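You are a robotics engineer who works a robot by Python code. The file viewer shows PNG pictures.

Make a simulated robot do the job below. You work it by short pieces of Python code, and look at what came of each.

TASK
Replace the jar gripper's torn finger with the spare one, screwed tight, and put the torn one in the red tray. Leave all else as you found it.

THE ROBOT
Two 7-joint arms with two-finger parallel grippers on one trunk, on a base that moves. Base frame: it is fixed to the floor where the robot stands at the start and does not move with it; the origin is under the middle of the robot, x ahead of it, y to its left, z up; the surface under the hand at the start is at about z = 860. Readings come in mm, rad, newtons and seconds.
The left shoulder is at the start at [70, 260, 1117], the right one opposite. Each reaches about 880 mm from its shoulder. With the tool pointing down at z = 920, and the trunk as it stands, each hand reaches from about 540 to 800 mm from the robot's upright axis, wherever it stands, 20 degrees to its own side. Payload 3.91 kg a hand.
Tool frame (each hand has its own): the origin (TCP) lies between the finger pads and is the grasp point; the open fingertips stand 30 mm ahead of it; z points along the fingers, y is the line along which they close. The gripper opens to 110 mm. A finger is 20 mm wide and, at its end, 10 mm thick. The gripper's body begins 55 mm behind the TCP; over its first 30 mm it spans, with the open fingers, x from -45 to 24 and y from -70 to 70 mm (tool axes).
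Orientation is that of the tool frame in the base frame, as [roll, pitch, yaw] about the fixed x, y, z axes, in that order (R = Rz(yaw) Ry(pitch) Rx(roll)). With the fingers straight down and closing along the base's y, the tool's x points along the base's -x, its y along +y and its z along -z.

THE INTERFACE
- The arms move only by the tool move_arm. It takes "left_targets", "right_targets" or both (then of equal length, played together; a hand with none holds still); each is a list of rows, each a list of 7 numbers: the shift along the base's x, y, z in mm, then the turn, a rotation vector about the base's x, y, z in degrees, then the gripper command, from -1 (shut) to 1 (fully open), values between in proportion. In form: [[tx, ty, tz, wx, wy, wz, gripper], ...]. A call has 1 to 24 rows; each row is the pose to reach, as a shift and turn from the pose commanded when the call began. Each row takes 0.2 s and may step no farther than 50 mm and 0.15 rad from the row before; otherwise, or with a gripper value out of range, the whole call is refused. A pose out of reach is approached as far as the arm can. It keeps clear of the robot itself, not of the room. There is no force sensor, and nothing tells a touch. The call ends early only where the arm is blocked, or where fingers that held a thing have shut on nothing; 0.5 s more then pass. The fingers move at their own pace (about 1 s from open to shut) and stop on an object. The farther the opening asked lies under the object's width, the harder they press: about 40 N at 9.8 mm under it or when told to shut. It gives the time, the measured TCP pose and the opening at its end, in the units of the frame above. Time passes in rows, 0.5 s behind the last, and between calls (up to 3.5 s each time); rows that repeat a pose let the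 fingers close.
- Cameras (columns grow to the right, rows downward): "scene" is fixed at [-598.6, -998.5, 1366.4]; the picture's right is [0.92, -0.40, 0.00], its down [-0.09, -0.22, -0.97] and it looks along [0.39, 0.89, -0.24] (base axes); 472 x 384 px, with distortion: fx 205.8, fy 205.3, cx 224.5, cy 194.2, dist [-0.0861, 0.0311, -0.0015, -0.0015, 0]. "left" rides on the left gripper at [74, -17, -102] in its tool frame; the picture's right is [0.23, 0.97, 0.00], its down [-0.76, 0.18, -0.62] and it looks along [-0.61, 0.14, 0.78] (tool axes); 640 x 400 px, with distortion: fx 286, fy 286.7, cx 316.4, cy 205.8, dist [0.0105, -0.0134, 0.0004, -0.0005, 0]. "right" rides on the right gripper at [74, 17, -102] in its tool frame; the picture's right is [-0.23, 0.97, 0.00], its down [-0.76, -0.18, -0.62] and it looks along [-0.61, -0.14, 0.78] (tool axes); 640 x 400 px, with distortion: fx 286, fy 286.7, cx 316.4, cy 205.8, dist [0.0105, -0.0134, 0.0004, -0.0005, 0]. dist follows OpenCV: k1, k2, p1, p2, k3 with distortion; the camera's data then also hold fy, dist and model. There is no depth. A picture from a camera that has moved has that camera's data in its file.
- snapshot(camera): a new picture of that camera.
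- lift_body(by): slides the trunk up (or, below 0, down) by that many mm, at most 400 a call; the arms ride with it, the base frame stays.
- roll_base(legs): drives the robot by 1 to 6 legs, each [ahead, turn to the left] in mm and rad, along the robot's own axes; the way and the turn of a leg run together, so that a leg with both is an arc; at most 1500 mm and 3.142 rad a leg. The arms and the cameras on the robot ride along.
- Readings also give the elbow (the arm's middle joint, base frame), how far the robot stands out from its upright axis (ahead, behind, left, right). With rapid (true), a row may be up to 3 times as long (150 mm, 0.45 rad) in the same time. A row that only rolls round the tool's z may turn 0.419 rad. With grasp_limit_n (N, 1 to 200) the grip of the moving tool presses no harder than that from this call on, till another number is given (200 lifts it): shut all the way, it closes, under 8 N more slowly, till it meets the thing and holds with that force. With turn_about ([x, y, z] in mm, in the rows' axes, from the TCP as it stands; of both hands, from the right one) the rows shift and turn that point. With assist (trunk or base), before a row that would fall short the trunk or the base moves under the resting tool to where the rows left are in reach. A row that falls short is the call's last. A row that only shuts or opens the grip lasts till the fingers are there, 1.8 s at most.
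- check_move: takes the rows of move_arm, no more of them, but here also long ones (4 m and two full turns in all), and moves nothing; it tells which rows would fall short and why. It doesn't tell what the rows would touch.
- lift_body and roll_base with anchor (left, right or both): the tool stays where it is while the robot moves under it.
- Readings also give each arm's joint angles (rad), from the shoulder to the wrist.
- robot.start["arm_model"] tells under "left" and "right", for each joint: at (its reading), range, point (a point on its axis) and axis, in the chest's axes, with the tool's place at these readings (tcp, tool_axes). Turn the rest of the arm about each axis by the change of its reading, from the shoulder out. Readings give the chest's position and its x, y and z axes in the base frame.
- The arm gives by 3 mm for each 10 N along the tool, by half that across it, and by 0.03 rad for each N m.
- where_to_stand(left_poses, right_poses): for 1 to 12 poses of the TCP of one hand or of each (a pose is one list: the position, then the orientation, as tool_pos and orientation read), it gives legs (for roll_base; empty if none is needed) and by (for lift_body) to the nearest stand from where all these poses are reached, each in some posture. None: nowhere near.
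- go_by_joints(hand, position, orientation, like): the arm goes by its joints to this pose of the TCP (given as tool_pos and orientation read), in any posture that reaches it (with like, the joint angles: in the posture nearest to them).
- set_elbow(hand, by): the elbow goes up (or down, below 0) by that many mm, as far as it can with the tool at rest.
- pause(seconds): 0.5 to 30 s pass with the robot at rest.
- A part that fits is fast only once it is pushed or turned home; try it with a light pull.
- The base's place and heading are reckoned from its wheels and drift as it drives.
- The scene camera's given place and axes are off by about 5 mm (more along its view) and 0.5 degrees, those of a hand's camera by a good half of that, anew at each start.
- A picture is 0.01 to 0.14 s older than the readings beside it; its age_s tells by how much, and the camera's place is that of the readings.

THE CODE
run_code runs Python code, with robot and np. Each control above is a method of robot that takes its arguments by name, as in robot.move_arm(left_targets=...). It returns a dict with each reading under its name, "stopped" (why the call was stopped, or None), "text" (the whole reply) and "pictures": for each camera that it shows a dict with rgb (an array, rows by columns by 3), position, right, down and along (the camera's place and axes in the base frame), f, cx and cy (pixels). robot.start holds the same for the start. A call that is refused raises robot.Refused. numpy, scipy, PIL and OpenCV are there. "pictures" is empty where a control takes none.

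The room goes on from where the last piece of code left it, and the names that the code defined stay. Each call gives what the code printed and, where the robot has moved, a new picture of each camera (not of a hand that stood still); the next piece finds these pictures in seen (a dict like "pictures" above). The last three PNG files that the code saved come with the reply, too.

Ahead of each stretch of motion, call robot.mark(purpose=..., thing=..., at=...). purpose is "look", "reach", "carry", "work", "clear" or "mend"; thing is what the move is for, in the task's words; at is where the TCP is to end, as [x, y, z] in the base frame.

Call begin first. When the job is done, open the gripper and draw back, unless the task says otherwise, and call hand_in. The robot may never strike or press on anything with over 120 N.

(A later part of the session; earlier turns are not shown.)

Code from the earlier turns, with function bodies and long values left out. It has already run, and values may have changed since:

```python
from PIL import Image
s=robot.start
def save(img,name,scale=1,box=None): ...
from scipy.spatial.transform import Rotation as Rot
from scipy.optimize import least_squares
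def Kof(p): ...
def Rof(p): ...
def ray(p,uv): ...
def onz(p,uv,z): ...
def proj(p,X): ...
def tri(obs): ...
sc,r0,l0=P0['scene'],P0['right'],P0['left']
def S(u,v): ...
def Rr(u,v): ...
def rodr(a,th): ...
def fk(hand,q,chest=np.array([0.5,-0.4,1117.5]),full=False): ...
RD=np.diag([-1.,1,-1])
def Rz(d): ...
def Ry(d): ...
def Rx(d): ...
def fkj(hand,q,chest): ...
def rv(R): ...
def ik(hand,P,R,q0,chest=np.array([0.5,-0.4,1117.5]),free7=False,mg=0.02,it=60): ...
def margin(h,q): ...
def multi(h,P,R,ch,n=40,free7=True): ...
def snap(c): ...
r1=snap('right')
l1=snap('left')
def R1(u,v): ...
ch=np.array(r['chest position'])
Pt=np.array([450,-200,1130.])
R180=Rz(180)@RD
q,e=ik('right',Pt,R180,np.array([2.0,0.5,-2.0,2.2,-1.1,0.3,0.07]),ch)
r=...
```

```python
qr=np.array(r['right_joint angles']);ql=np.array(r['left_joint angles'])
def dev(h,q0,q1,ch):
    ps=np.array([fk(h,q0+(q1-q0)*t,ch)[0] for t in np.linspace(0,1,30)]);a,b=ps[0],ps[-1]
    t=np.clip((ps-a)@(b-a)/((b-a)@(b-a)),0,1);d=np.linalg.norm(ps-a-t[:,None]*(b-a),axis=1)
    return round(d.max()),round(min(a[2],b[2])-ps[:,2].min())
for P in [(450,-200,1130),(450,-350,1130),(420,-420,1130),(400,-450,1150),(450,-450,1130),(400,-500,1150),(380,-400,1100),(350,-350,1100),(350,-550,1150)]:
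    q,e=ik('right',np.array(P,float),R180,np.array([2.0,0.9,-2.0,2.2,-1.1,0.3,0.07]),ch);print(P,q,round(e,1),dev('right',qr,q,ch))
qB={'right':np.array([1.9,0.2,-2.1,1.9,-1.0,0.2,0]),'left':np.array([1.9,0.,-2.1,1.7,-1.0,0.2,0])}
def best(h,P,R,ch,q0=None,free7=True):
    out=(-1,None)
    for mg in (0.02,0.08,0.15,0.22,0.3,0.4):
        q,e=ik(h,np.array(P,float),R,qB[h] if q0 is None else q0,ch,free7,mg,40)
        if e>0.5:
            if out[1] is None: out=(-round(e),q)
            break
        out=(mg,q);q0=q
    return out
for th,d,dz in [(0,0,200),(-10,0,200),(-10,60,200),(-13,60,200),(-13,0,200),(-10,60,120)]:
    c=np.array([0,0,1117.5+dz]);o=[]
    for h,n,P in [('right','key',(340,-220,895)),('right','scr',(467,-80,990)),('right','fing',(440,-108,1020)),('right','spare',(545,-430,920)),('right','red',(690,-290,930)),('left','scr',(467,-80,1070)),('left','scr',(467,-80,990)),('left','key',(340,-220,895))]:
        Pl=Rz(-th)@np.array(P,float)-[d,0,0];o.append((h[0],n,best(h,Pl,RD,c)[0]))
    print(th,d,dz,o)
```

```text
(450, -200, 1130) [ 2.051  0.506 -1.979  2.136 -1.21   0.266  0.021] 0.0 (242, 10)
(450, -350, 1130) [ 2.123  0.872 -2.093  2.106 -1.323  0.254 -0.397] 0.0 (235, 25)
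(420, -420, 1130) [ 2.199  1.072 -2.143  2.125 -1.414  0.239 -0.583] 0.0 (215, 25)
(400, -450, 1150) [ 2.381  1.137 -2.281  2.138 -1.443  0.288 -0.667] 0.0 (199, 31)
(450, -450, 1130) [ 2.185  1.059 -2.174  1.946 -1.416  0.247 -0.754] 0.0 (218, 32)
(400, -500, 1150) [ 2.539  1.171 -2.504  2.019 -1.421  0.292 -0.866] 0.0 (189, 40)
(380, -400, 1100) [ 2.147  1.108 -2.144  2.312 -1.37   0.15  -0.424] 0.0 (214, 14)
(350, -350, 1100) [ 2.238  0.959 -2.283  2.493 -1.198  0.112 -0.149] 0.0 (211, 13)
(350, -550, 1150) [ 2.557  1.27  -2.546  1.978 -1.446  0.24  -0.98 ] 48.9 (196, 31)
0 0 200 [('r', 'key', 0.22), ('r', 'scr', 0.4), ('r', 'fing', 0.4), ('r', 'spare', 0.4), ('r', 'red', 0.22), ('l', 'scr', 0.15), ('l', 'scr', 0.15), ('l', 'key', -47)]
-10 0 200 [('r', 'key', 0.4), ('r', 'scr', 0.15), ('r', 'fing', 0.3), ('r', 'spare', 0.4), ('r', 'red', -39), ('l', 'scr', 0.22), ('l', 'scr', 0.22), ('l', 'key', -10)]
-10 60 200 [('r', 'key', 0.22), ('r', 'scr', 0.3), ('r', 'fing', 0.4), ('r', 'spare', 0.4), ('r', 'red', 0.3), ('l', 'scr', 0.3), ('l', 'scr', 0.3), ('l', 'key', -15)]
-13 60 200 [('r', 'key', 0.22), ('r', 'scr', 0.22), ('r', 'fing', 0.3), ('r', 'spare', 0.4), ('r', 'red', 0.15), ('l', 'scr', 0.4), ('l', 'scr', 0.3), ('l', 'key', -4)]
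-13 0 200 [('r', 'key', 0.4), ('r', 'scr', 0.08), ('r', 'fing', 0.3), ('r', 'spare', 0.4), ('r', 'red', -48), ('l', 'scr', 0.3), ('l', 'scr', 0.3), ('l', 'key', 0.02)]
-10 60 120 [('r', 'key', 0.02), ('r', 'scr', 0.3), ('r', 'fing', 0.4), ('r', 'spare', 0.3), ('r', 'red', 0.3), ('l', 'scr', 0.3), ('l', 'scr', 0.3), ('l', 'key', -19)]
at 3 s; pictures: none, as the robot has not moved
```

```python
Pt=np.array([400,-490,1150.]);Rt=Rz(110)@RD
q,e=ik('right',Pt,Rt,np.array([2.5,1.17,-2.45,2.02,-1.4,0.3,0.4]),ch);print(q,e,dev('right',qr,q,ch))
robot.mark(purpose="reach",thing="hex key",at=Pt.tolist())
try:
    r=robot.go_by_joints(hand='right',position=Pt.tolist(),orientation=Rot.from_matrix(Rt).as_euler('xyz').tolist(),like=q.tolist());print(r['text'])
except robot.Refused as ex: print('refused',ex)
```

```text
[ 2.509  1.167 -2.46   2.044 -1.427  0.29   0.395] 0.00010135628482359168 (191, 38)
time_s: 9.1
left_tool_pos: [576.4, 104.2, 1385.7]
left_orientation: [-3.141, -0.001, -3.14]
left_opening: 109.9
left_joint angles: [2.414, -0.169, -2.477, 0.92, -1.47, 1.253, 2.293]
left_elbow: [332.0, 179.2, 1576.6]
right_tool_pos: [400.1, -489.5, 1149.9]
right_orientation: [-3.142, -0.001, -1.225]
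right_opening: 110.0
right_joint angles: [2.505, 1.164, -2.459, 2.042, -1.424, 0.286, 0.4]
right_elbow: [189.5, -600.2, 1440.8]
trunk travel left (down, up): [-827.0, 113.0]
robot x, y, heading: [-0.5, -3.8, -0.007]
stands out: [631.0, 284.0, 325.0, 681.0]
chest position: [-0.6, -0.3, 1317.6]
chest axes: [[1.0, 0.0, -0.0001], [0.0, 1.0, 0.0003], [0.0001, -0.0003, 1.0]]
at 9 s; pictures: scene, right
```

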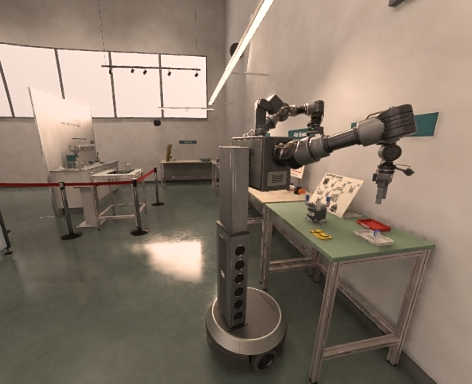

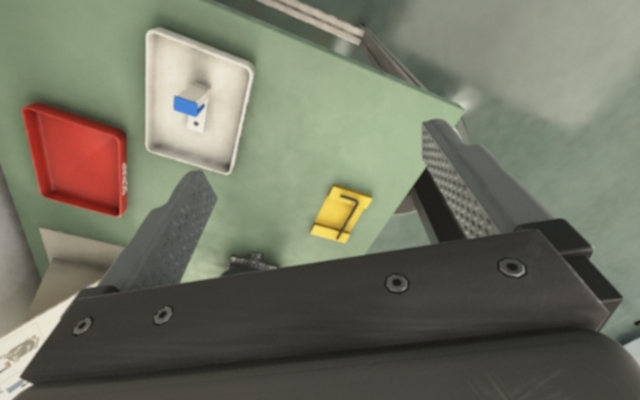

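```python
from PIL import ImageDraw
def avg(c,n=6):
    ps=[snap(c) for _ in range(n)];p=dict(ps[-1]);p['rgb']=np.mean([x['rgb'].astype(float) for x in ps],0);return p
def zoom(p,name,c,half,scale=None,pts=None,gamma=1.0,lines=None,step=10):
    hx,hy=(half,half) if np.isscalar(half) else half
    x0,y0=int(round(c[0]-hx)),int(round(c[1]-hy));scale=scale or max(1,int(1000/(2*max(hx,hy))))
    a=255*(np.clip(np.asarray(p['rgb'],float),0,255)/255)**gamma
    im=Image.fromarray(a.astype(np.uint8)).crop((x0,y0,x0+2*hx,y0+2*hy)).resize((2*hx*scale,2*hy*scale),Image.BICUBIC)
    d=ImageDraw.Draw(im);T=lambda u,v:((u-x0+.5)*scale,(v-y0+.5)*scale)
    for u in range(-(-x0//step)*step,x0+2*hx,step): X=T(u,0)[0];d.line([(X,0),(X,8)],fill=(255,0,255));d.text((X+2,8),str(u),fill=(255,0,255))
    for v in range(-(-y0//step)*step,y0+2*hy,step): Y=T(0,v)[1];d.line([(0,Y),(8,Y)],fill=(255,0,255));d.text((10,Y-5),str(v),fill=(255,0,255))
    if pts is not None:
        for u,v in pts: X,Y=T(u,v);d.ellipse([X-2,Y-2,X+2,Y+2],fill=(255,0,0))
    if lines is not None:
        for L in lines: d.line([T(u,v) for u,v in L],fill=(0,255,255))
    im.save(name);print(name,'u=%d+X/%d-.5, v=%d+Y/%d-.5'%(x0,scale,y0,scale))
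    return lambda X,Y:(x0+X/scale-.5,y0+Y/scale-.5)
r2=avg('right')
Za=zoom(r2,'a.png',(342,213),40);Zb=zoom(r2,'b.png',(195,108),40)
```

```text
a.png u=302+X/12-.5, v=173+Y/12-.5
b.png u=155+X/12-.5, v=68+Y/12-.5
at 9 s; pictures: a.png, b.png
```

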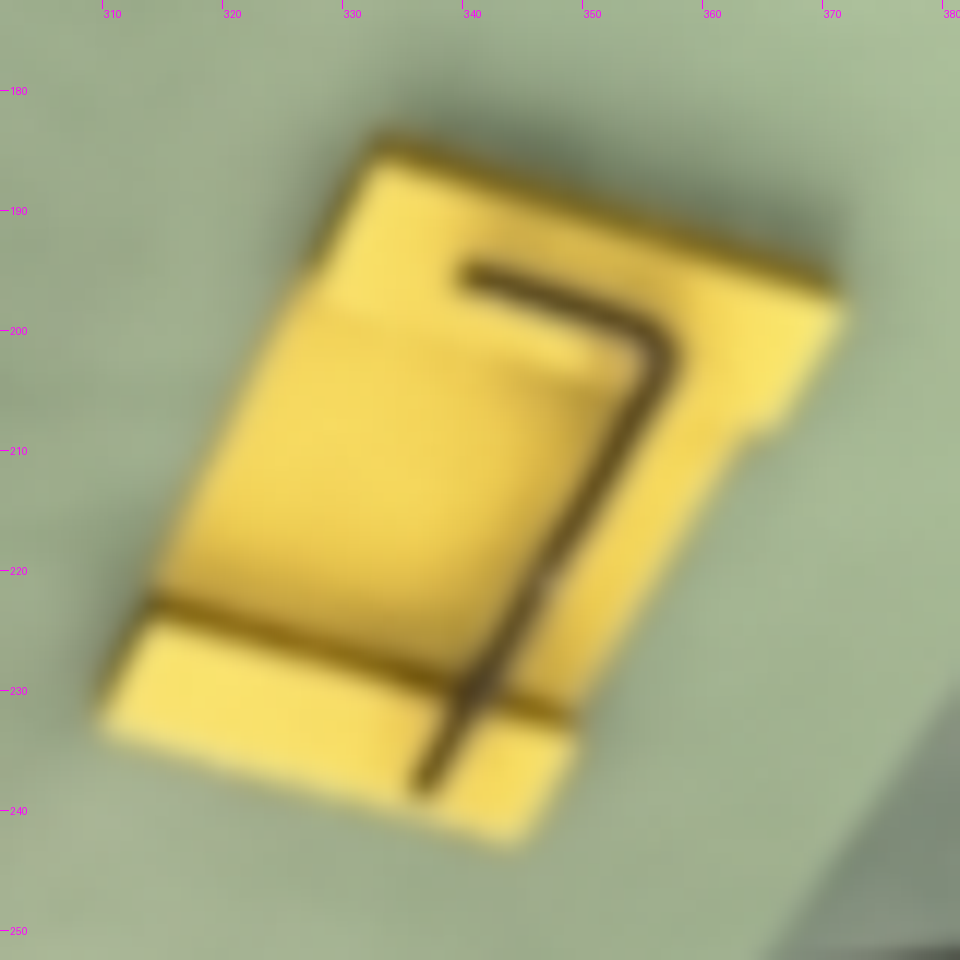

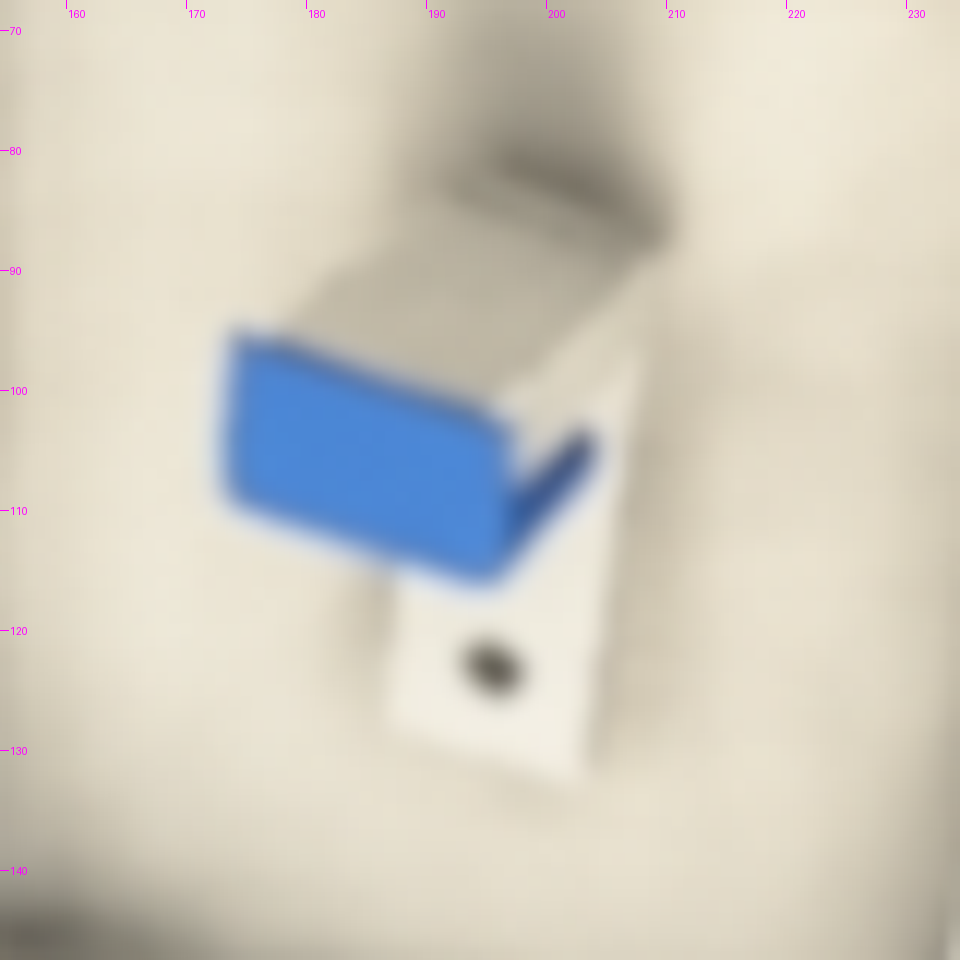

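```python
for z in (870,880):
    K=[onz(r2,Za(*a),z) for a in [(420,795),(675,340),(458,272)]];print(K,np.linalg.norm(K[0]-K[1]),np.linalg.norm(K[2]-K[1]))
    print([onz(r2,Za(*a),z) for a in [(375,155),(850,305),(520,850),(98,728)]])
print(tri([(r0,(287,151)),(r1,R1(1033,462)),(r2,Za(494,669))]))
```

```text
[array([ 328.684, -188.861,  870.   ]), array([ 307.492, -281.798,  870.   ]), array([ 339.708, -289.859,  870.   ])] 95.32287064769244 33.20961577582852
[array([ 354.071, -307.822,  870.   ]), array([ 284.577, -290.724,  870.   ]), array([ 310.948, -178.641,  870.   ]), array([ 380.275, -197.253,  870.   ])]
[array([ 330.804, -198.723,  880.   ]), array([ 310.166, -289.229,  880.   ]), array([ 341.539, -297.079,  880.   ])] 92.828813330903 32.34070903130136
[array([ 355.526, -314.572,  880.   ]), array([ 287.851, -297.921,  880.   ]), array([ 313.532, -188.77 ,  880.   ]), array([ 381.045, -206.896,  880.   ])]
(array([ 432.136, -368.311, 1088.816]), [array([-38.24, -13.86]), array([-18.09, -40.41]), array([-77.81,  34.51])])
at 9 s; pictures: none, as the robot has not moved
```

```python
print(tri([(r0,(287,151)),(r1,R1(1033,462)),(r2,Zb(494,669))]))
cmd={'right':[Pt.copy(),Rt.copy(),110.],'left':[np.array([577,104.3,1385.5]),RD.copy(),110.]}
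last=r
def meas(h,rr=None):
    rr=rr or last;return np.array(rr[h+'_tool_pos']),Rot.from_euler('xyz',rr[h+'_orientation']).as_matrix()
def RV(v): return Rot.from_rotvec(v).as_matrix()
def lg(R): return Rot.from_matrix(R).as_rotvec()
def ease(n):
    t=np.arange(1,n+1)/n;return 0.5*t+0.5*(3*t*t-2*t**3) if n>2 else t
def seg(a,b,n=None,v=40,w=0.12):
    P0,R0,g0=a;P1,R1,g1=b;P1=np.array(P1,float);d=lg(R1@R0.T)
    if n is None: n=int(max(1,np.ceil(np.linalg.norm(P1-P0)/v*1.02),np.ceil(np.linalg.norm(d)/w*1.02)))
    return [[P0+(P1-P0)*t,RV(d*t)@R0,g1] for t in ease(n)]
def torows(h,path):
    P0,R0,_=cmd[h];rows=[];prev=np.zeros(3)
    for P,R,g in path:
        v=lg(R@R0.T);n=np.linalg.norm(v)
        if n>1e-6:
            v=min([v,v*(1-2*np.pi/n),v*(1+2*np.pi/n)],key=lambda x:np.linalg.norm(x-prev))
        prev=v;rows.append([float(x) for x in np.r_[P-P0,np.degrees(v),np.clip(g/55-1,-1,1)]])
    return rows
def report(hs):
    for h in hs:
        P,R=meas(h);print(h,'pos',P,'err',P-cmd[h][0],'roterr(deg)',np.degrees(lg(R@cmd[h][1].T)),'open',last[h+'_opening'],'q',last[h+'_joint angles'])
def play(left=None,right=None,quiet=False,**kw):
    global last
    paths={h:p for h,p in (('left',left),('right',right)) if p}
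    n=max(len(p) for p in paths.values())
    for h in paths: paths[h]=paths[h]+[paths[h][-1]]*(n-len(paths[h]))
    k=int(np.ceil(n/24));m=int(np.ceil(n/k))
    for i in range(0,n,m):
        last=robot.move_arm(**{h+'_targets':torows(h,p[i:i+m]) for h,p in paths.items()},**kw)
        for h,p in paths.items(): e=p[i:i+m][-1];cmd[h]=[np.array(e[0],float),e[1].copy(),e[2]]
        if last['stopped']: print('STOPPED',last['text']);report(paths);return False
    if not quiet: report(paths);print('t',last['time_s'],'chest',last['chest position'])
    return True
def check(left=None,right=None):
    paths={h:p for h,p in (('left',left),('right',right)) if p}
    n=max(len(p) for p in paths.values());idx=np.unique(np.linspace(0,n-1,min(n,24)).round().astype(int))
    t=robot.check_move(**{h+'_targets':torows(h,[p[min(i,len(p)-1)] for i in idx]) for h,p in paths.items()})['text'];print(t);return t
pr=seg(cmd['right'],[(320,-243,990),Rz(77)@RD,50],n=18)
pl=seg(cmd['left'],[(470,-45,1130),Rz(-115)@RD,110],n=18)
check(pl,pr)
```

```text
(array([ 552.905, -393.091,  878.769]), [array([1.36, 1.43]), array([-0.64,  0.1 ]), array([ 1.99, -0.25])])
every row is in reach
at 9 s; pictures: scene
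```

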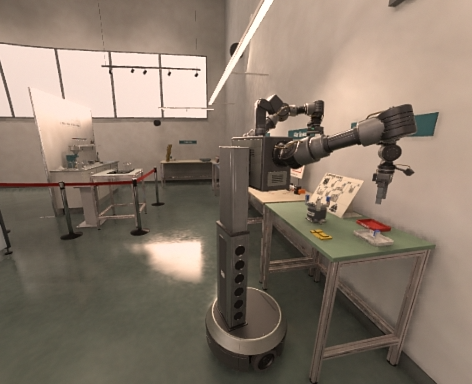

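```python
qr=np.array(last['right_joint angles']);ql=np.array(last['left_joint angles']);ch=np.array(last['chest position'])
def follow(h,q,path,ch,mg=0.05):
    worst=0
    for P,R,g in path:
        q,e=ik(h,P,R,q,ch,False,mg,30);worst=max(worst,e)
    return q,round(worst,1)
def Rhor(az,xup):
    z=np.array([np.cos(np.radians(az)),np.sin(np.radians(az)),0]);x=np.array([0,0,1. if xup else -1.]);return np.c_[x,np.cross(z,x),z]
for psi,xup in ((77,True),(257,False)):
    g=[np.array([320,-243,900.]),Rz(psi)@RD,0];q,w=follow('right',qr,seg(cmd['right'],g),ch);print(psi,q,w)
    for H in [(440,-120,1130),(467,-80,1130),(400,-100,1100)]:
      for az in (30,60,90,120,150):
        q2,w=follow('right',q,seg(g,[H,Rhor(az,xup),0]),ch);print('   ',H,az,q2,w,fk('right',q2,ch,True)[2][3].round(),round(np.degrees(np.linalg.norm(lg(Rhor(az,xup)@g[1].T)))))
for H in [(440,-120,1190),(467,-80,1190),(400,-100,1160)]: print(H,best('left',H,RD,ch))
```

```text
77 [ 1.576  0.491 -2.383  2.314 -0.911 -0.508  1.87 ] 0.0
    (440, -120, 1130) 30 [ 2.135 -0.351 -2.516  2.463 -1.416 -1.268  1.136] 120.0 [ 377. -113. 1483.] 147
    (440, -120, 1130) 60 [ 1.814  0.041 -2.516  2.463 -1.416 -1.957  0.605] 80.6 [ 443. -258. 1385.] 168
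    (440, -120, 1130) 90 [ 0.915  0.547 -0.964  1.171 -1.416  1.203  2.952] 124.4 [ 347. -435. 1127.] 171
    (440, -120, 1130) 120 [ 1.377  0.455 -1.718  1.172 -1.416  1.578  2.952] 52.9 [ 415. -399. 1245.] 150
    (440, -120, 1130) 150 [ 1.669  0.212 -2.331  1.248 -1.081  1.886  2.952] 5.9 [ 444. -318. 1333.] 130
    (467, -80, 1130) 30 [ 1.429  0.35  -1.942  2.444 -1.416 -1.957  0.017] 95.0 [ 429. -363. 1255.] 147
    (467, -80, 1130) 60 [ 1.856 -0.02  -2.516  2.463 -1.416 -1.957  0.653] 61.6 [ 439. -235. 1400.] 168
    (467, -80, 1130) 90 [ 0.976  0.41  -0.979  1.012 -1.416  1.167  2.952] 119.9 [ 375. -388. 1132.] 171
    (467, -80, 1130) 120 [ 1.403  0.31  -1.767  1.006 -1.416  1.635  2.952] 47.4 [ 433. -347. 1250.] 150
    (467, -80, 1130) 150 [ 1.646  0.097 -2.341  1.087 -1.093  1.957  2.952] 12.1 [ 449. -275. 1325.] 130
    (400, -100, 1100) 30 [ 1.718  0.05  -2.516  2.463 -0.76  -1.957 -0.001] 131.9 [ 448. -261. 1349.] 147
    (400, -100, 1100) 60 [ 1.714 -0.005 -2.492  2.463 -1.416 -1.957  0.521] 82.3 [ 447. -240. 1347.] 168
    (400, -100, 1100) 90 [ 0.531  0.474 -0.529  1.389 -1.416  0.899  2.952] 126.1 [ 266. -419. 1035.] 171
    (400, -100, 1100) 120 [ 1.202  0.466 -1.534  1.244 -1.416  1.416  2.952] 66.3 [ 398. -403. 1192.] 150
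    (400, -100, 1100) 150 [ 1.511  0.257 -2.056  1.297 -1.416  1.65   2.799] 0.0 [ 441. -330. 1281.] 130
257 [ 1.566  0.5   -2.365  2.314 -0.929 -0.508 -1.271] 0.0
    (440, -120, 1130) 30 [ 2.135 -0.351 -2.516  2.463 -1.416 -1.268 -2.006] 120.1 [ 377. -113. 1483.] 147
    (440, -120, 1130) 60 [ 1.814  0.041 -2.516  2.463 -1.416 -1.957 -2.537] 80.6 [ 443. -258. 1385.] 168
    (440, -120, 1130) 90 [ 0.91   0.98  -1.277  2.033 -0.188  0.53   1.061] 0.0 [ 261. -558. 1180.] 171
    (440, -120, 1130) 120 [ 1.02   0.706 -1.095  1.632 -0.979  1.057  0.647] 0.0 [ 337. -485. 1170.] 150
    (440, -120, 1130) 150 [ 1.64   0.282 -2.223  1.278 -0.969  1.807  0.005] 6.0 [ 440. -342. 1325.] 130
    (467, -80, 1130) 30 [ 1.537  0.3   -2.088  2.424 -1.416 -1.957 -2.952] 95.0 [ 438. -346. 1290.] 147
    (467, -80, 1130) 60 [ 1.856 -0.02  -2.516  2.463 -1.416 -1.957 -2.489] 61.7 [ 439. -235. 1400.] 168
    (467, -80, 1130) 90 [ 0.889  0.836 -1.177  1.951 -0.294  0.478  1.05 ] 0.0 [ 290. -522. 1154.] 171
    (467, -80, 1130) 120 [ 1.034  0.554 -1.03   1.479 -1.126  1.008  0.56 ] 0.0 [ 366. -437. 1160.] 150
    (467, -80, 1130) 150 [ 1.591  0.211 -2.156  1.132 -0.795  1.832  0.239] 12.2 [ 445. -314. 1308.] 130
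    (400, -100, 1100) 30 [ 1.456  0.305 -2.128  2.463 -1.416 -1.957 -2.952] 132.0 [ 434. -349. 1259.] 147
    (400, -100, 1100) 60 [ 1.713 -0.005 -2.492  2.463 -1.416 -1.957 -2.621] 82.3 [ 447. -240. 1347.] 168
    (400, -100, 1100) 90 [ 0.891  0.975 -1.425  2.112 -0.09   0.438  0.974] 0.0 [ 257. -556. 1172.] 171
    (400, -100, 1100) 120 [ 0.983  0.749 -1.242  1.772 -0.734  0.975  0.737] 0.0 [ 322. -497. 1161.] 150
    (400, -100, 1100) 150 [ 1.511  0.256 -2.057  1.297 -1.416  1.65  -0.344] 0.0 [ 441. -330. 1281.] 130
(440, -120, 1190) (0.08, array([ 2.189, -0.321, -1.917,  1.452, -1.075,  0.643, -2.879]))
(467, -80, 1190) (0.15, array([ 2.25 , -0.251, -2.07 ,  1.525, -0.902,  0.683, -2.868]))
(400, -100, 1160) (0.15, array([ 2.077, -0.251, -1.783,  1.664, -1.178,  0.455, -2.759]))
at 9 s; pictures: none, as the robot has not moved
```

```python
pr=seg(cmd['right'],[(320,-243,965),Rz(257)@RD,40],n=23)
pl=seg(cmd['left'],[(475,-30,1130),Rz(-115)@RD,110],n=23)
if 'every row' in check(pl,pr):
    robot.mark(purpose="reach",thing="hex key",at=[320,-243,965])
    play(pl,pr)
    r3=avg('right');l3=avg('left')
    Za=zoom(l3,'a.png',proj(l3,[467,-80,969])[0],80)
    Zb=zoom(r3,'b.png',proj(r3,[325,-243,875])[0],90)
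```

```text
every row is in reach
left pos [ 475.8  -30.1 1128.6] err [ 0.8 -0.1 -1.4] roterr(deg) [0.194 0.01  0.145] open 109.9 q [2.15, -0.155, -2.14, 1.667, -0.859, 0.511, 1.408]
right pos [ 321.3 -242.5  964.4] err [ 1.3  0.5 -0.6] roterr(deg) [-0.132 -0.063 -0.052] open 40.2 q [1.649, 0.562, -2.161, 2.475, -1.161, -0.377, -1.1]
t 14.2 chest [0.9, 0.2, 1315.9]
a.png u=238+X/6-.5, v=61+Y/6-.5
b.png u=230+X/5-.5, v=27+Y/5-.5
at 14 s; pictures: scene, right, left, a.png, b.png
```

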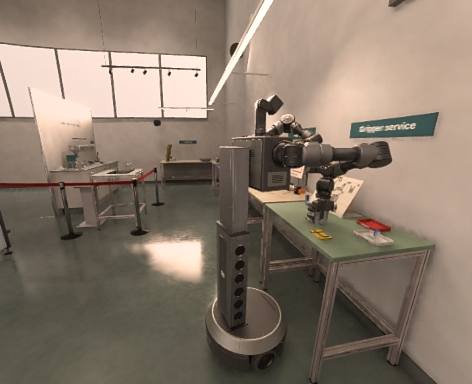

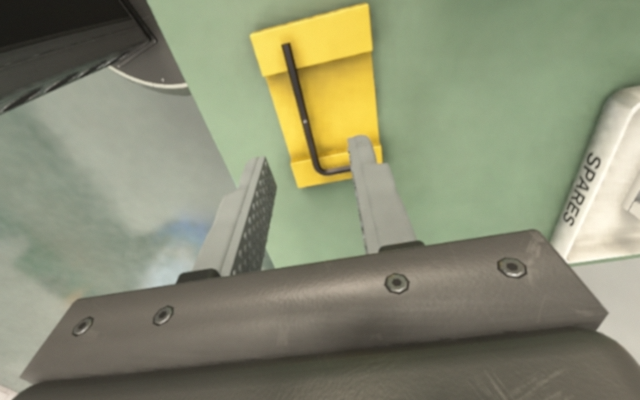

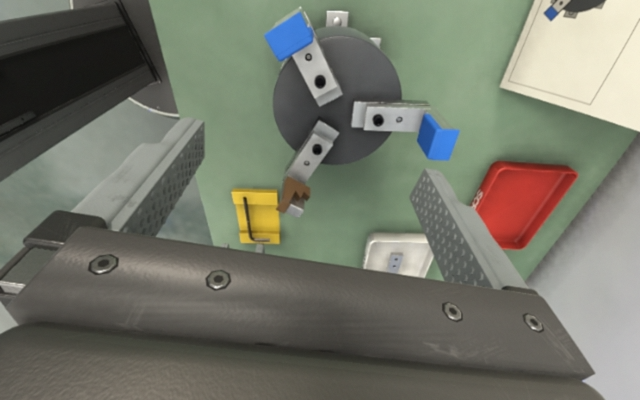

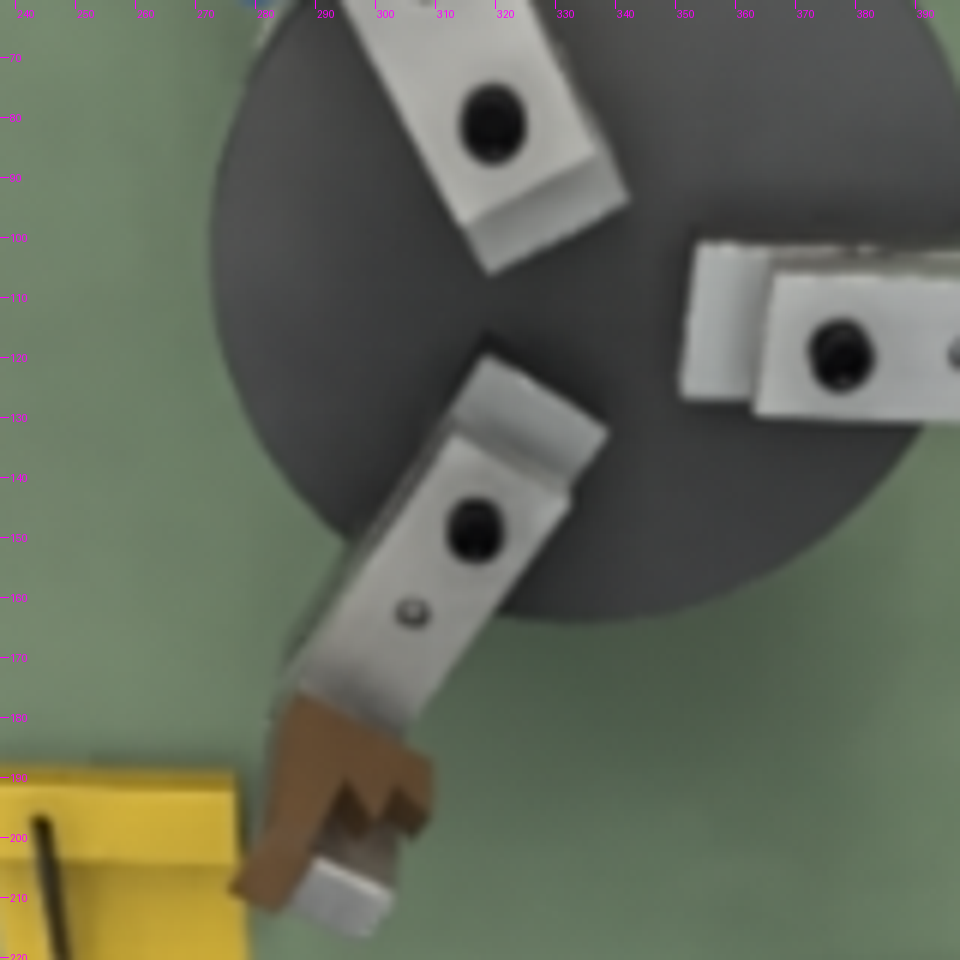

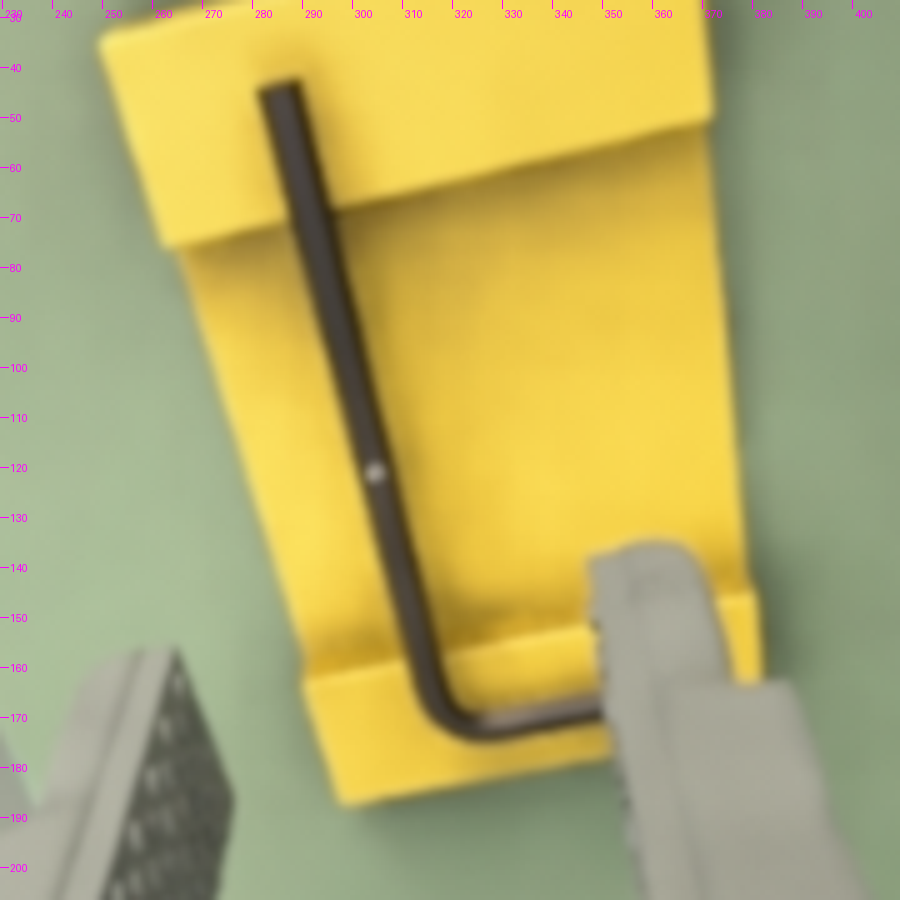

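```python
Zl3=Za;Zr3=Zb
Zc=zoom(l3,'a.png',(257,217),40);Zd=zoom(r3,'b.png',(315,50),(75,50),8)
Ze=zoom(l3,'c.png',(360,100),(100,80),6)
```

```text
a.png u=217+X/12-.5, v=177+Y/12-.5
b.png u=240+X/8-.5, v=0+Y/8-.5
c.png u=260+X/6-.5, v=20+Y/6-.5
at 14 s; pictures: a.png, b.png, c.png
```

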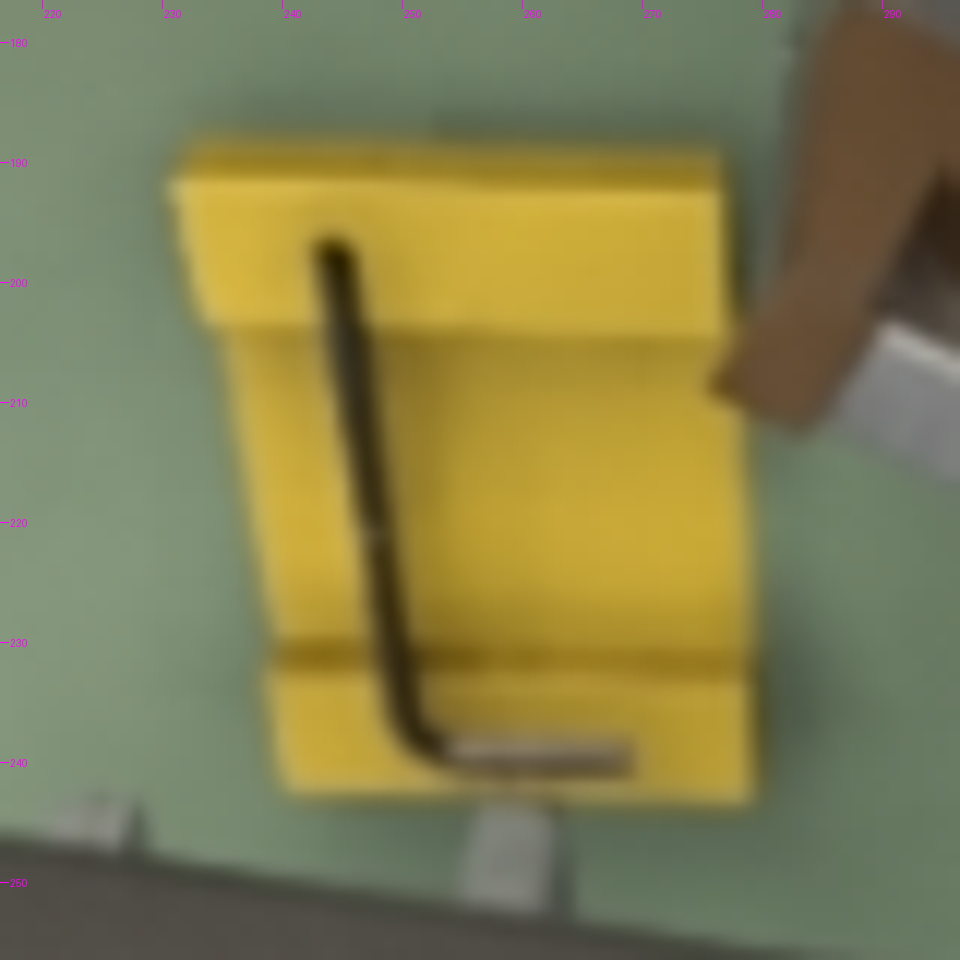

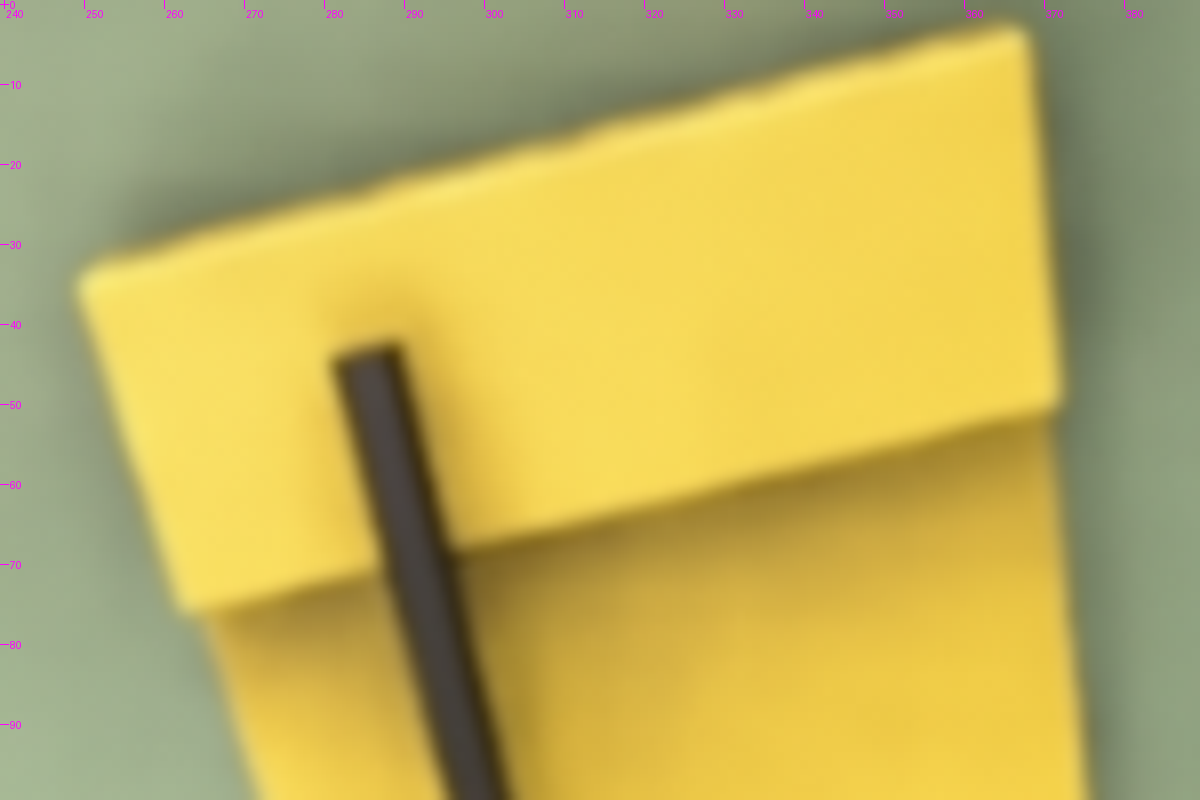

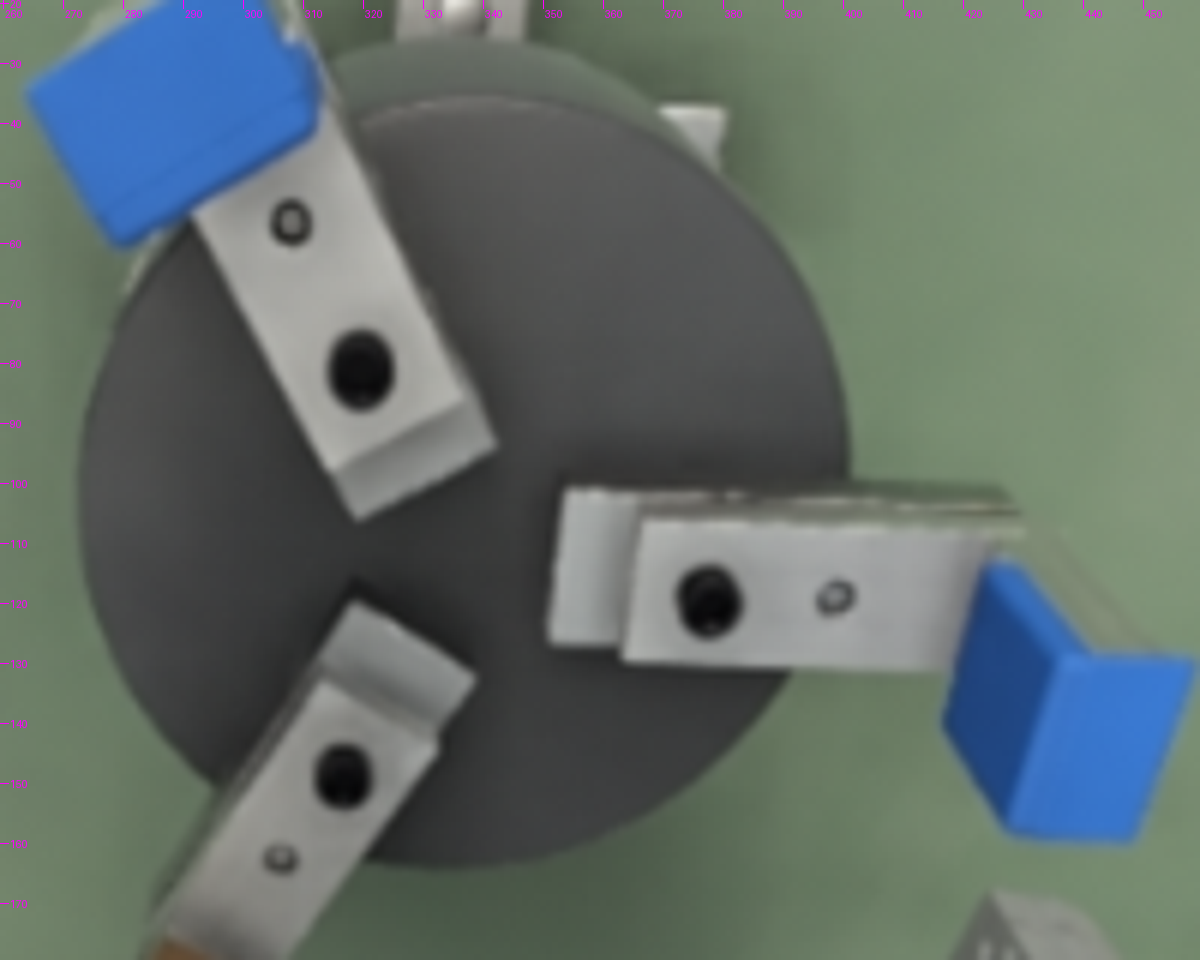

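```python
Z2=lambda X,Y:(302+X/12-.5,173+Y/12-.5);Z2b=lambda X,Y:(155+X/12-.5,68+Y/12-.5)
V=dict(r0=r0,r1=r1,r2=r2,r3=r3,l0=l0,l1=l1,l3=l3)
OB={'A':dict(l3=Zc(168,180),r3=Zd(76,274),r2=Z2(520,850)),'B':dict(l3=Zc(724,192),r3=Zd(1029,22),r2=Z2(98,730)),
'C':dict(l3=Zc(286,795),r3=Zr3(341,808),r2=Z2(852,305)),'D':dict(l3=Zc(757,806),r2=Z2(375,155)),
'E':dict(l3=Zc(203,326),r3=Zd(181,616),r2=Z2(580,738)),'F':dict(l3=Zc(730,338),r3=Zd(1064,407),r2=Z2(152,618)),
'G':dict(l3=Zc(267,671),r3=Zr3(302,680),r2=Z2(778,437)),'H':dict(l3=Zc(752,680),r3=Zr3(757,589)),
'dot':dict(l3=Zc(375,537),r3=Zr3(375,473),r2=Z2(543,583)),'ktip':dict(l3=Zc(333,255),r3=Zd(368,350),r2=Z2(420,797)),
'jT1':dict(r0=Rr(617,370),r1=R1(491,660),l3=Ze(478,679)),'jT2':dict(r0=Rr(730,258),r1=R1(453,706),l3=Ze(355,599)),
'pinF':dict(r0=Rr(590,640),r1=R1(485,546),l3=Ze(836,597)),'cF':dict(r0=Rr(727,497),r1=R1(443,609),l3=Ze(643,519)),
'jF1':dict(r0=Rr(733,430),l3=Ze(565,487)),'jF2':dict(r0=Rr(615,427),l3=Ze(547,644)),
'b1':dict(r0=Rr(655,812),l3=Ze(1008,838)),'b2':dict(r0=Rr(777,817),l3=Ze(1060,652)),'b3':dict(r0=Rr(735,893),l3=Ze(1196,657)),'b4':dict(r0=Rr(610,890),l3=Ze(1137,844)),
'sph':dict(r1=R1(1033,462),r2=Z2b(494,669))}
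def corr(p,d):
    q=dict(p);R=Rof(p);U,_,W=np.linalg.svd(R);R=U@W;q['position']=np.array(p['position'])+R.T@d[:3];R=RV(np.radians(d[3:6]))@R
    q['right'],q['down'],q['along']=R;return q
CAL={'l':np.zeros(6),'r':np.zeros(6)};extra=[]
def BA(show=True,sp=0.35):
    global CAL,VC,X3
    vn=[v for v in V if any(v in o for o in OB.values())];pn=list(OB)
    x0=np.r_[CAL['l'],CAL['r'],np.zeros(6*len(vn)),np.concatenate([tri([(V[v],uv) for v,uv in OB[k].items()])[0] for k in pn])]
    def un(x):
        c={'l':x[:6],'r':x[6:12]};dv=x[12:12+6*len(vn)].reshape(-1,6)
        return c,dv,{v:corr(V[v],c[v[0]]+dv[i]) for i,v in enumerate(vn)},dict(zip(pn,x[12+6*len(vn):].reshape(-1,3)))
    def f(x):
        c,dv,vc,X=un(x);res=[x[:12]/np.array([2.5,2.5,3,.3,.3,.3]*2),(dv/np.array([.35,.35,.35,.06,.06,.06])).ravel()]
        for v in vn:
            ks=[k for k in pn if v in OB[k]];res.append(((proj(vc[v],[X[k] for k in ks])-np.array([OB[k][v] for k in ks]))/sp).ravel())
        for e in extra: res.append(np.ravel(e(c,vc,X)))
        return np.concatenate(res)
    o=least_squares(f,x0,loss='soft_l1',f_scale=2);CAL,dv,VC,X3=un(o.x);sd=np.sqrt(np.diag(np.linalg.inv(o.jac.T@o.jac)))
    print(CAL,'\nsd',sd[:12],'cost',o.cost)
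    if show:
        for i,v in enumerate(vn): print(v,dv[i])
        for i,k in enumerate(pn): print(k,X3[k].round(1),sd[12+6*len(vn)+3*i:][:3].round(1),{v:(proj(VC[v],X3[k])[0]-uv).round(1).tolist() for v,uv in OB[k].items()})
BA()
Zf=zoom(r3,'a.png',(305,190),(110,70),5);Zg=zoom(l3,'b.png',(310,170),(150,70),4)
```

```text
{'l': array([-0.579,  0.186,  0.546,  0.173, -0.143,  0.118]), 'r': array([ 2.123,  1.379,  1.11 , -0.111, -0.013,  0.269])} 
sd [1.49  1.939 2.226 0.202 0.179 0.242 1.331 1.663 1.882 0.166 0.192 0.225] cost 17.39197501298057
r0 [ 0.106  0.308  0.032  0.048 -0.016 -0.031]
r1 [-0.159 -0.143 -0.013 -0.035  0.037  0.041]
r2 [ 0.116 -0.018  0.023 -0.005 -0.024 -0.004]
r3 [-0.026 -0.099 -0.027 -0.011  0.004  0.005]
l3 [-0.011  0.004  0.007  0.007 -0.006  0.005]
A [ 309.7 -182.4  873.2] [0.9 1.  2.5] {'l3': [0.4, -0.0], 'r3': [-0.2, 0.1], 'r2': [-0.3, -0.1]}
B [ 377.8 -198.9  872.1] [0.7 1.  2.5] {'l3': [-0.3, -0.1], 'r3': [0.1, 0.0], 'r2': [-0.1, -0.0]}
C [ 282.8 -292.5  872.2] [0.7 0.8 2.4] {'l3': [0.0, -0.1], 'r3': [-0.0, 0.1], 'r2': [-0.0, 0.0]}
D [ 351.5 -308.9  872.2] [0.7 0.9 2.5] {'l3': [0.4, -0.1], 'r2': [0.3, 0.1]}
E [ 303.7 -206.   872. ] [0.8 1.  2.5] {'l3': [-0.2, -0.2], 'r3': [0.2, 0.0], 'r2': [0.2, 0.2]}
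F [ 372.1 -222.7  871.9] [0.7 0.9 2.5] {'l3': [0.1, 0.1], 'r3': [-0.0, -0.0], 'r2': [-0.0, -0.0]}
G [ 288.6 -268.5  872. ] [0.8 0.8 2.4] {'l3': [-0.1, 0.2], 'r3': [-0.2, 0.0], 'r2': [-0.6, -0.2]}
H [ 357.2 -285.1  871.1] [0.6 1.4 3.1] {'l3': [0.2, 0.2], 'r3': [-0.1, -0.1]}
dot [ 315.9 -241.9  878. ] [0.7 0.9 2.4] {'l3': [-0.2, 0.0], 'r3': [0.3, -0.1], 'r2': [0.6, 0.1]}
ktip [ 327.2 -195.7  876.8] [0.8 1.  2.5] {'l3': [0.0, 0.1], 'r3': [0.0, -0.1], 'r2': [0.1, -0.1]}
jT1 [488.5 -77.5 966.4] [0.9 1.1 2.4] {'r0': [-0.0, 0.1], 'r1': [0.1, -0.1], 'l3': [-0.1, -0.0]}
jT2 [471.4 -60.6 965.4] [1.  1.2 2.4] {'r0': [-0.0, 0.1], 'r1': [-0.0, -0.2], 'l3': [-0.0, -0.0]}
pinF [545.1 -72.  973.2] [1.  1.2 2.4] {'r0': [0.2, 0.0], 'r1': [-0.5, 0.1], 'l3': [-0.0, -0.1]}
cF [516.8 -53.6 974.2] [1.  1.3 2.4] {'r0': [-0.0, 0.0], 'r1': [0.1, -0.0], 'l3': [-0.0, 0.0]}
jF1 [506.5 -49.7 965.5] [1.  1.3 2.5] {'r0': [0.0, -0.1], 'l3': [0.1, 0.0]}
jF2 [500.6 -74.2 965.6] [0.9 1.2 2.4] {'r0': [0.0, -0.1], 'l3': [0.1, 0.0]}
b1 [ 556.3  -88.  1024.1] [1.1 1.1 2.3] {'r0': [-0.0, 0.6], 'l3': [-0.4, -0.1]}
b2 [ 562.7  -62.8 1023. ] [1.1 1.3 2.3] {'r0': [0.0, -0.3], 'l3': [0.2, 0.1]}
b3 [ 579.2  -66.3 1024.3] [1.2 1.3 2.3] {'r0': [0.0, -0.5], 'l3': [0.3, 0.1]}
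b4 [ 573.5  -92.1 1024.7] [1.2 1.2 2.3] {'r0': [-0.0, 0.4], 'l3': [-0.2, -0.1]}
sph [ 553.3 -391.1  879.1] [1.1 0.9 4.1] {'r1': [0.0, 0.1], 'r2': [0.0, -0.0]}
a.png u=195+X/5-.5, v=120+Y/5-.5
b.png u=160+X/4-.5, v=100+Y/4-.5
at 14 s; pictures: a.png, b.png
```

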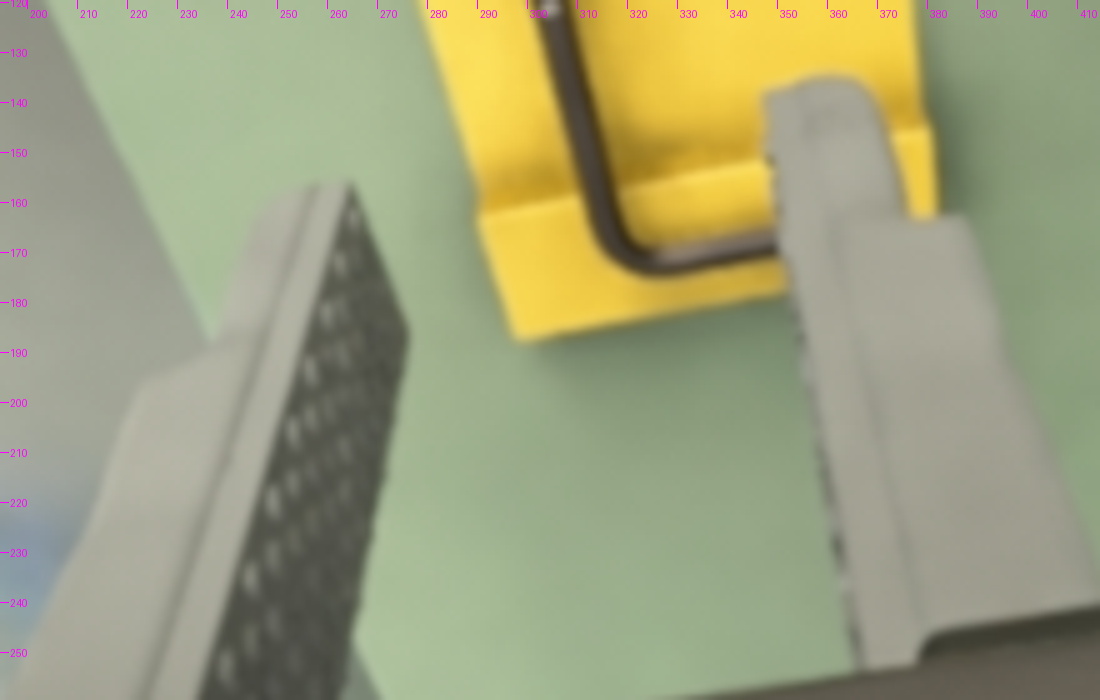

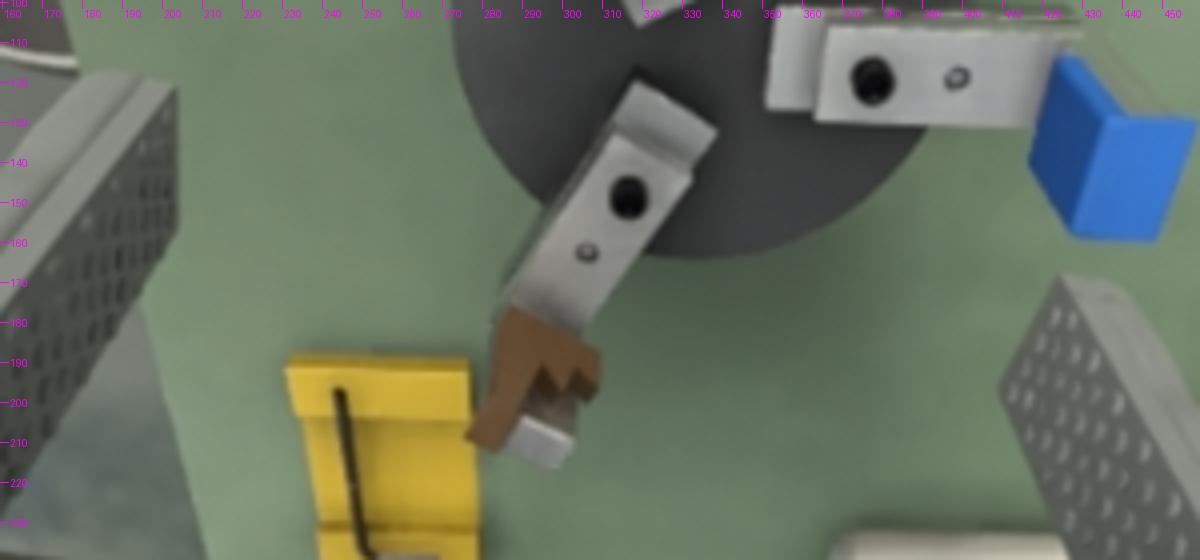

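```python
def intool(p,P,R):
    q=dict(p);q['position']=R.T@(np.array(p['position'])-P)
    for k in ('right','down','along'): q[k]=R.T@np.array(p[k])
    return q
NT={'r':intool(r3,*meas('right')),'l':intool(l3,*meas('left'))}
for h in NT: print(NT[h]['position'],Rof(NT[h]))
print(intool(r0,*meas('right',s))['position'],intool(l0,*meas('left',s))['position'])
Zh=zoom(r2,'a.png',(310,165),(130,55),5)
FT={'r':[((1,-20.1),Zf(353,177)),((-1,-20.1),Zf(412,330)),((1,20.1),Zf(760,92))],'l':[((1,-54.95),Zg(178,87)),((-1,-54.95),Zg(179,228)),((1,54.95),Zg(1061,273)),((-1,54.95),Zg(997,393))]}
for h in FT:
    for a,uv in FT[h]: print(h,a,onz(corr(NT[h],CAL[h]),uv,30))
```

```text
[  74.488   18.16  -102.82 ] [[-0.227  0.974 -0.   ]
 [-0.76  -0.178 -0.625]
 [-0.608 -0.142  0.781]]
[  74.815  -17.044 -102.949] [[ 0.228  0.974  0.002]
 [-0.76   0.179 -0.624]
 [-0.608  0.141  0.781]]
[  73.84    16.469 -102.764] [  73.033  -18.745 -102.816]
a.png u=180+X/5-.5, v=110+Y/5-.5
r (1, -20.1) [  8.041 -22.627  30.   ]
r (-1, -20.1) [-11.683 -22.56   30.   ]
r (1, 20.1) [ 8.021 20.163 30.   ]
l (1, -54.95) [  8.488 -57.599  30.   ]
l (-1, -54.95) [-11.107 -57.65   30.   ]
l (1, 54.95) [ 9.319 57.505 30.   ]
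l (-1, 54.95) [-11.349  57.777  30.   ]
at 14 s; pictures: a.png
```

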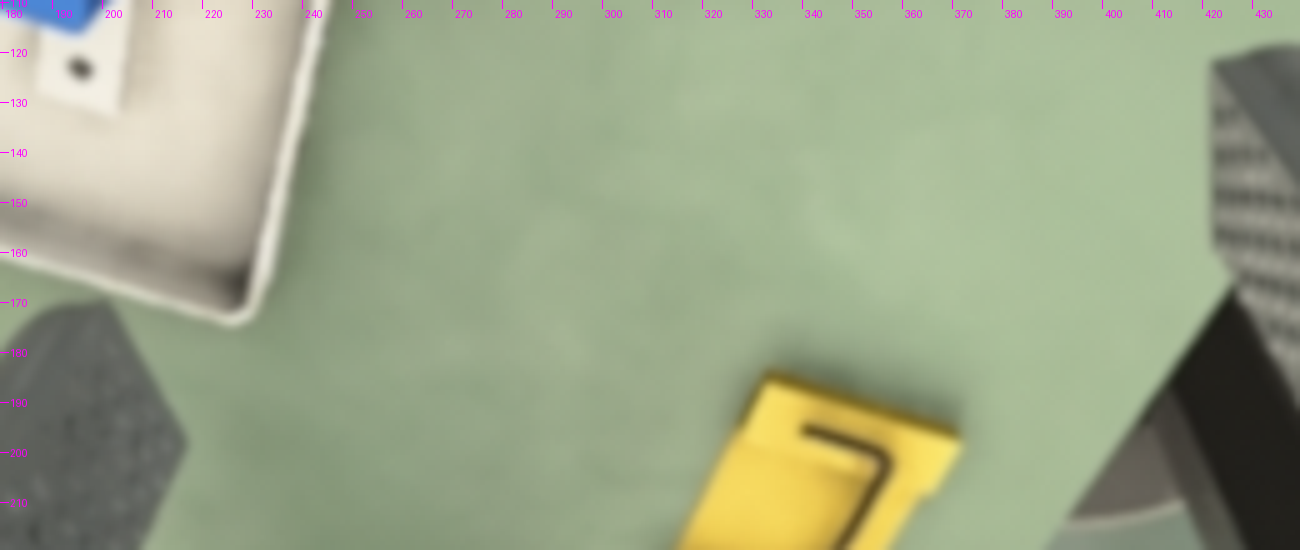

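```python
t=robot.snapshot(camera='right');print(t['text'])
def avg(c,n=6):
    global last
    rs=[robot.snapshot(camera=c) for _ in range(n)];p=dict(rs[-1]['pictures'][c]);p['rgb']=np.mean([x['pictures'][c]['rgb'].astype(float) for x in rs],0)
    if 'left_tool_pos' in rs[-1]: last=rs[-1]
    p['L']=meas('left');p['R']=meas('right');p['cmd']={h:[cmd[h][0].copy(),cmd[h][1].copy(),cmd[h][2]] for h in cmd};return p
print(t['pictures']['right']['position'],r3['position'],last['pictures']['right']['position'])
for h in ('left','right'):
    print(intool(last['pictures'][h],*meas(h))['position'],Rof(intool(last['pictures'][h],*meas(h))))
```

```text
taken
Traceback (most recent call last):
  File "code19", line 8, in <module>
    print(t['pictures']['right']['position'],r3['position'],last['pictures']['right']['position'])
                                                            ~~~~~~~~~~~~~~~~^^^^^^^^^
KeyError: 'right'
at 14 s; pictures: none, as the robot has not moved
```

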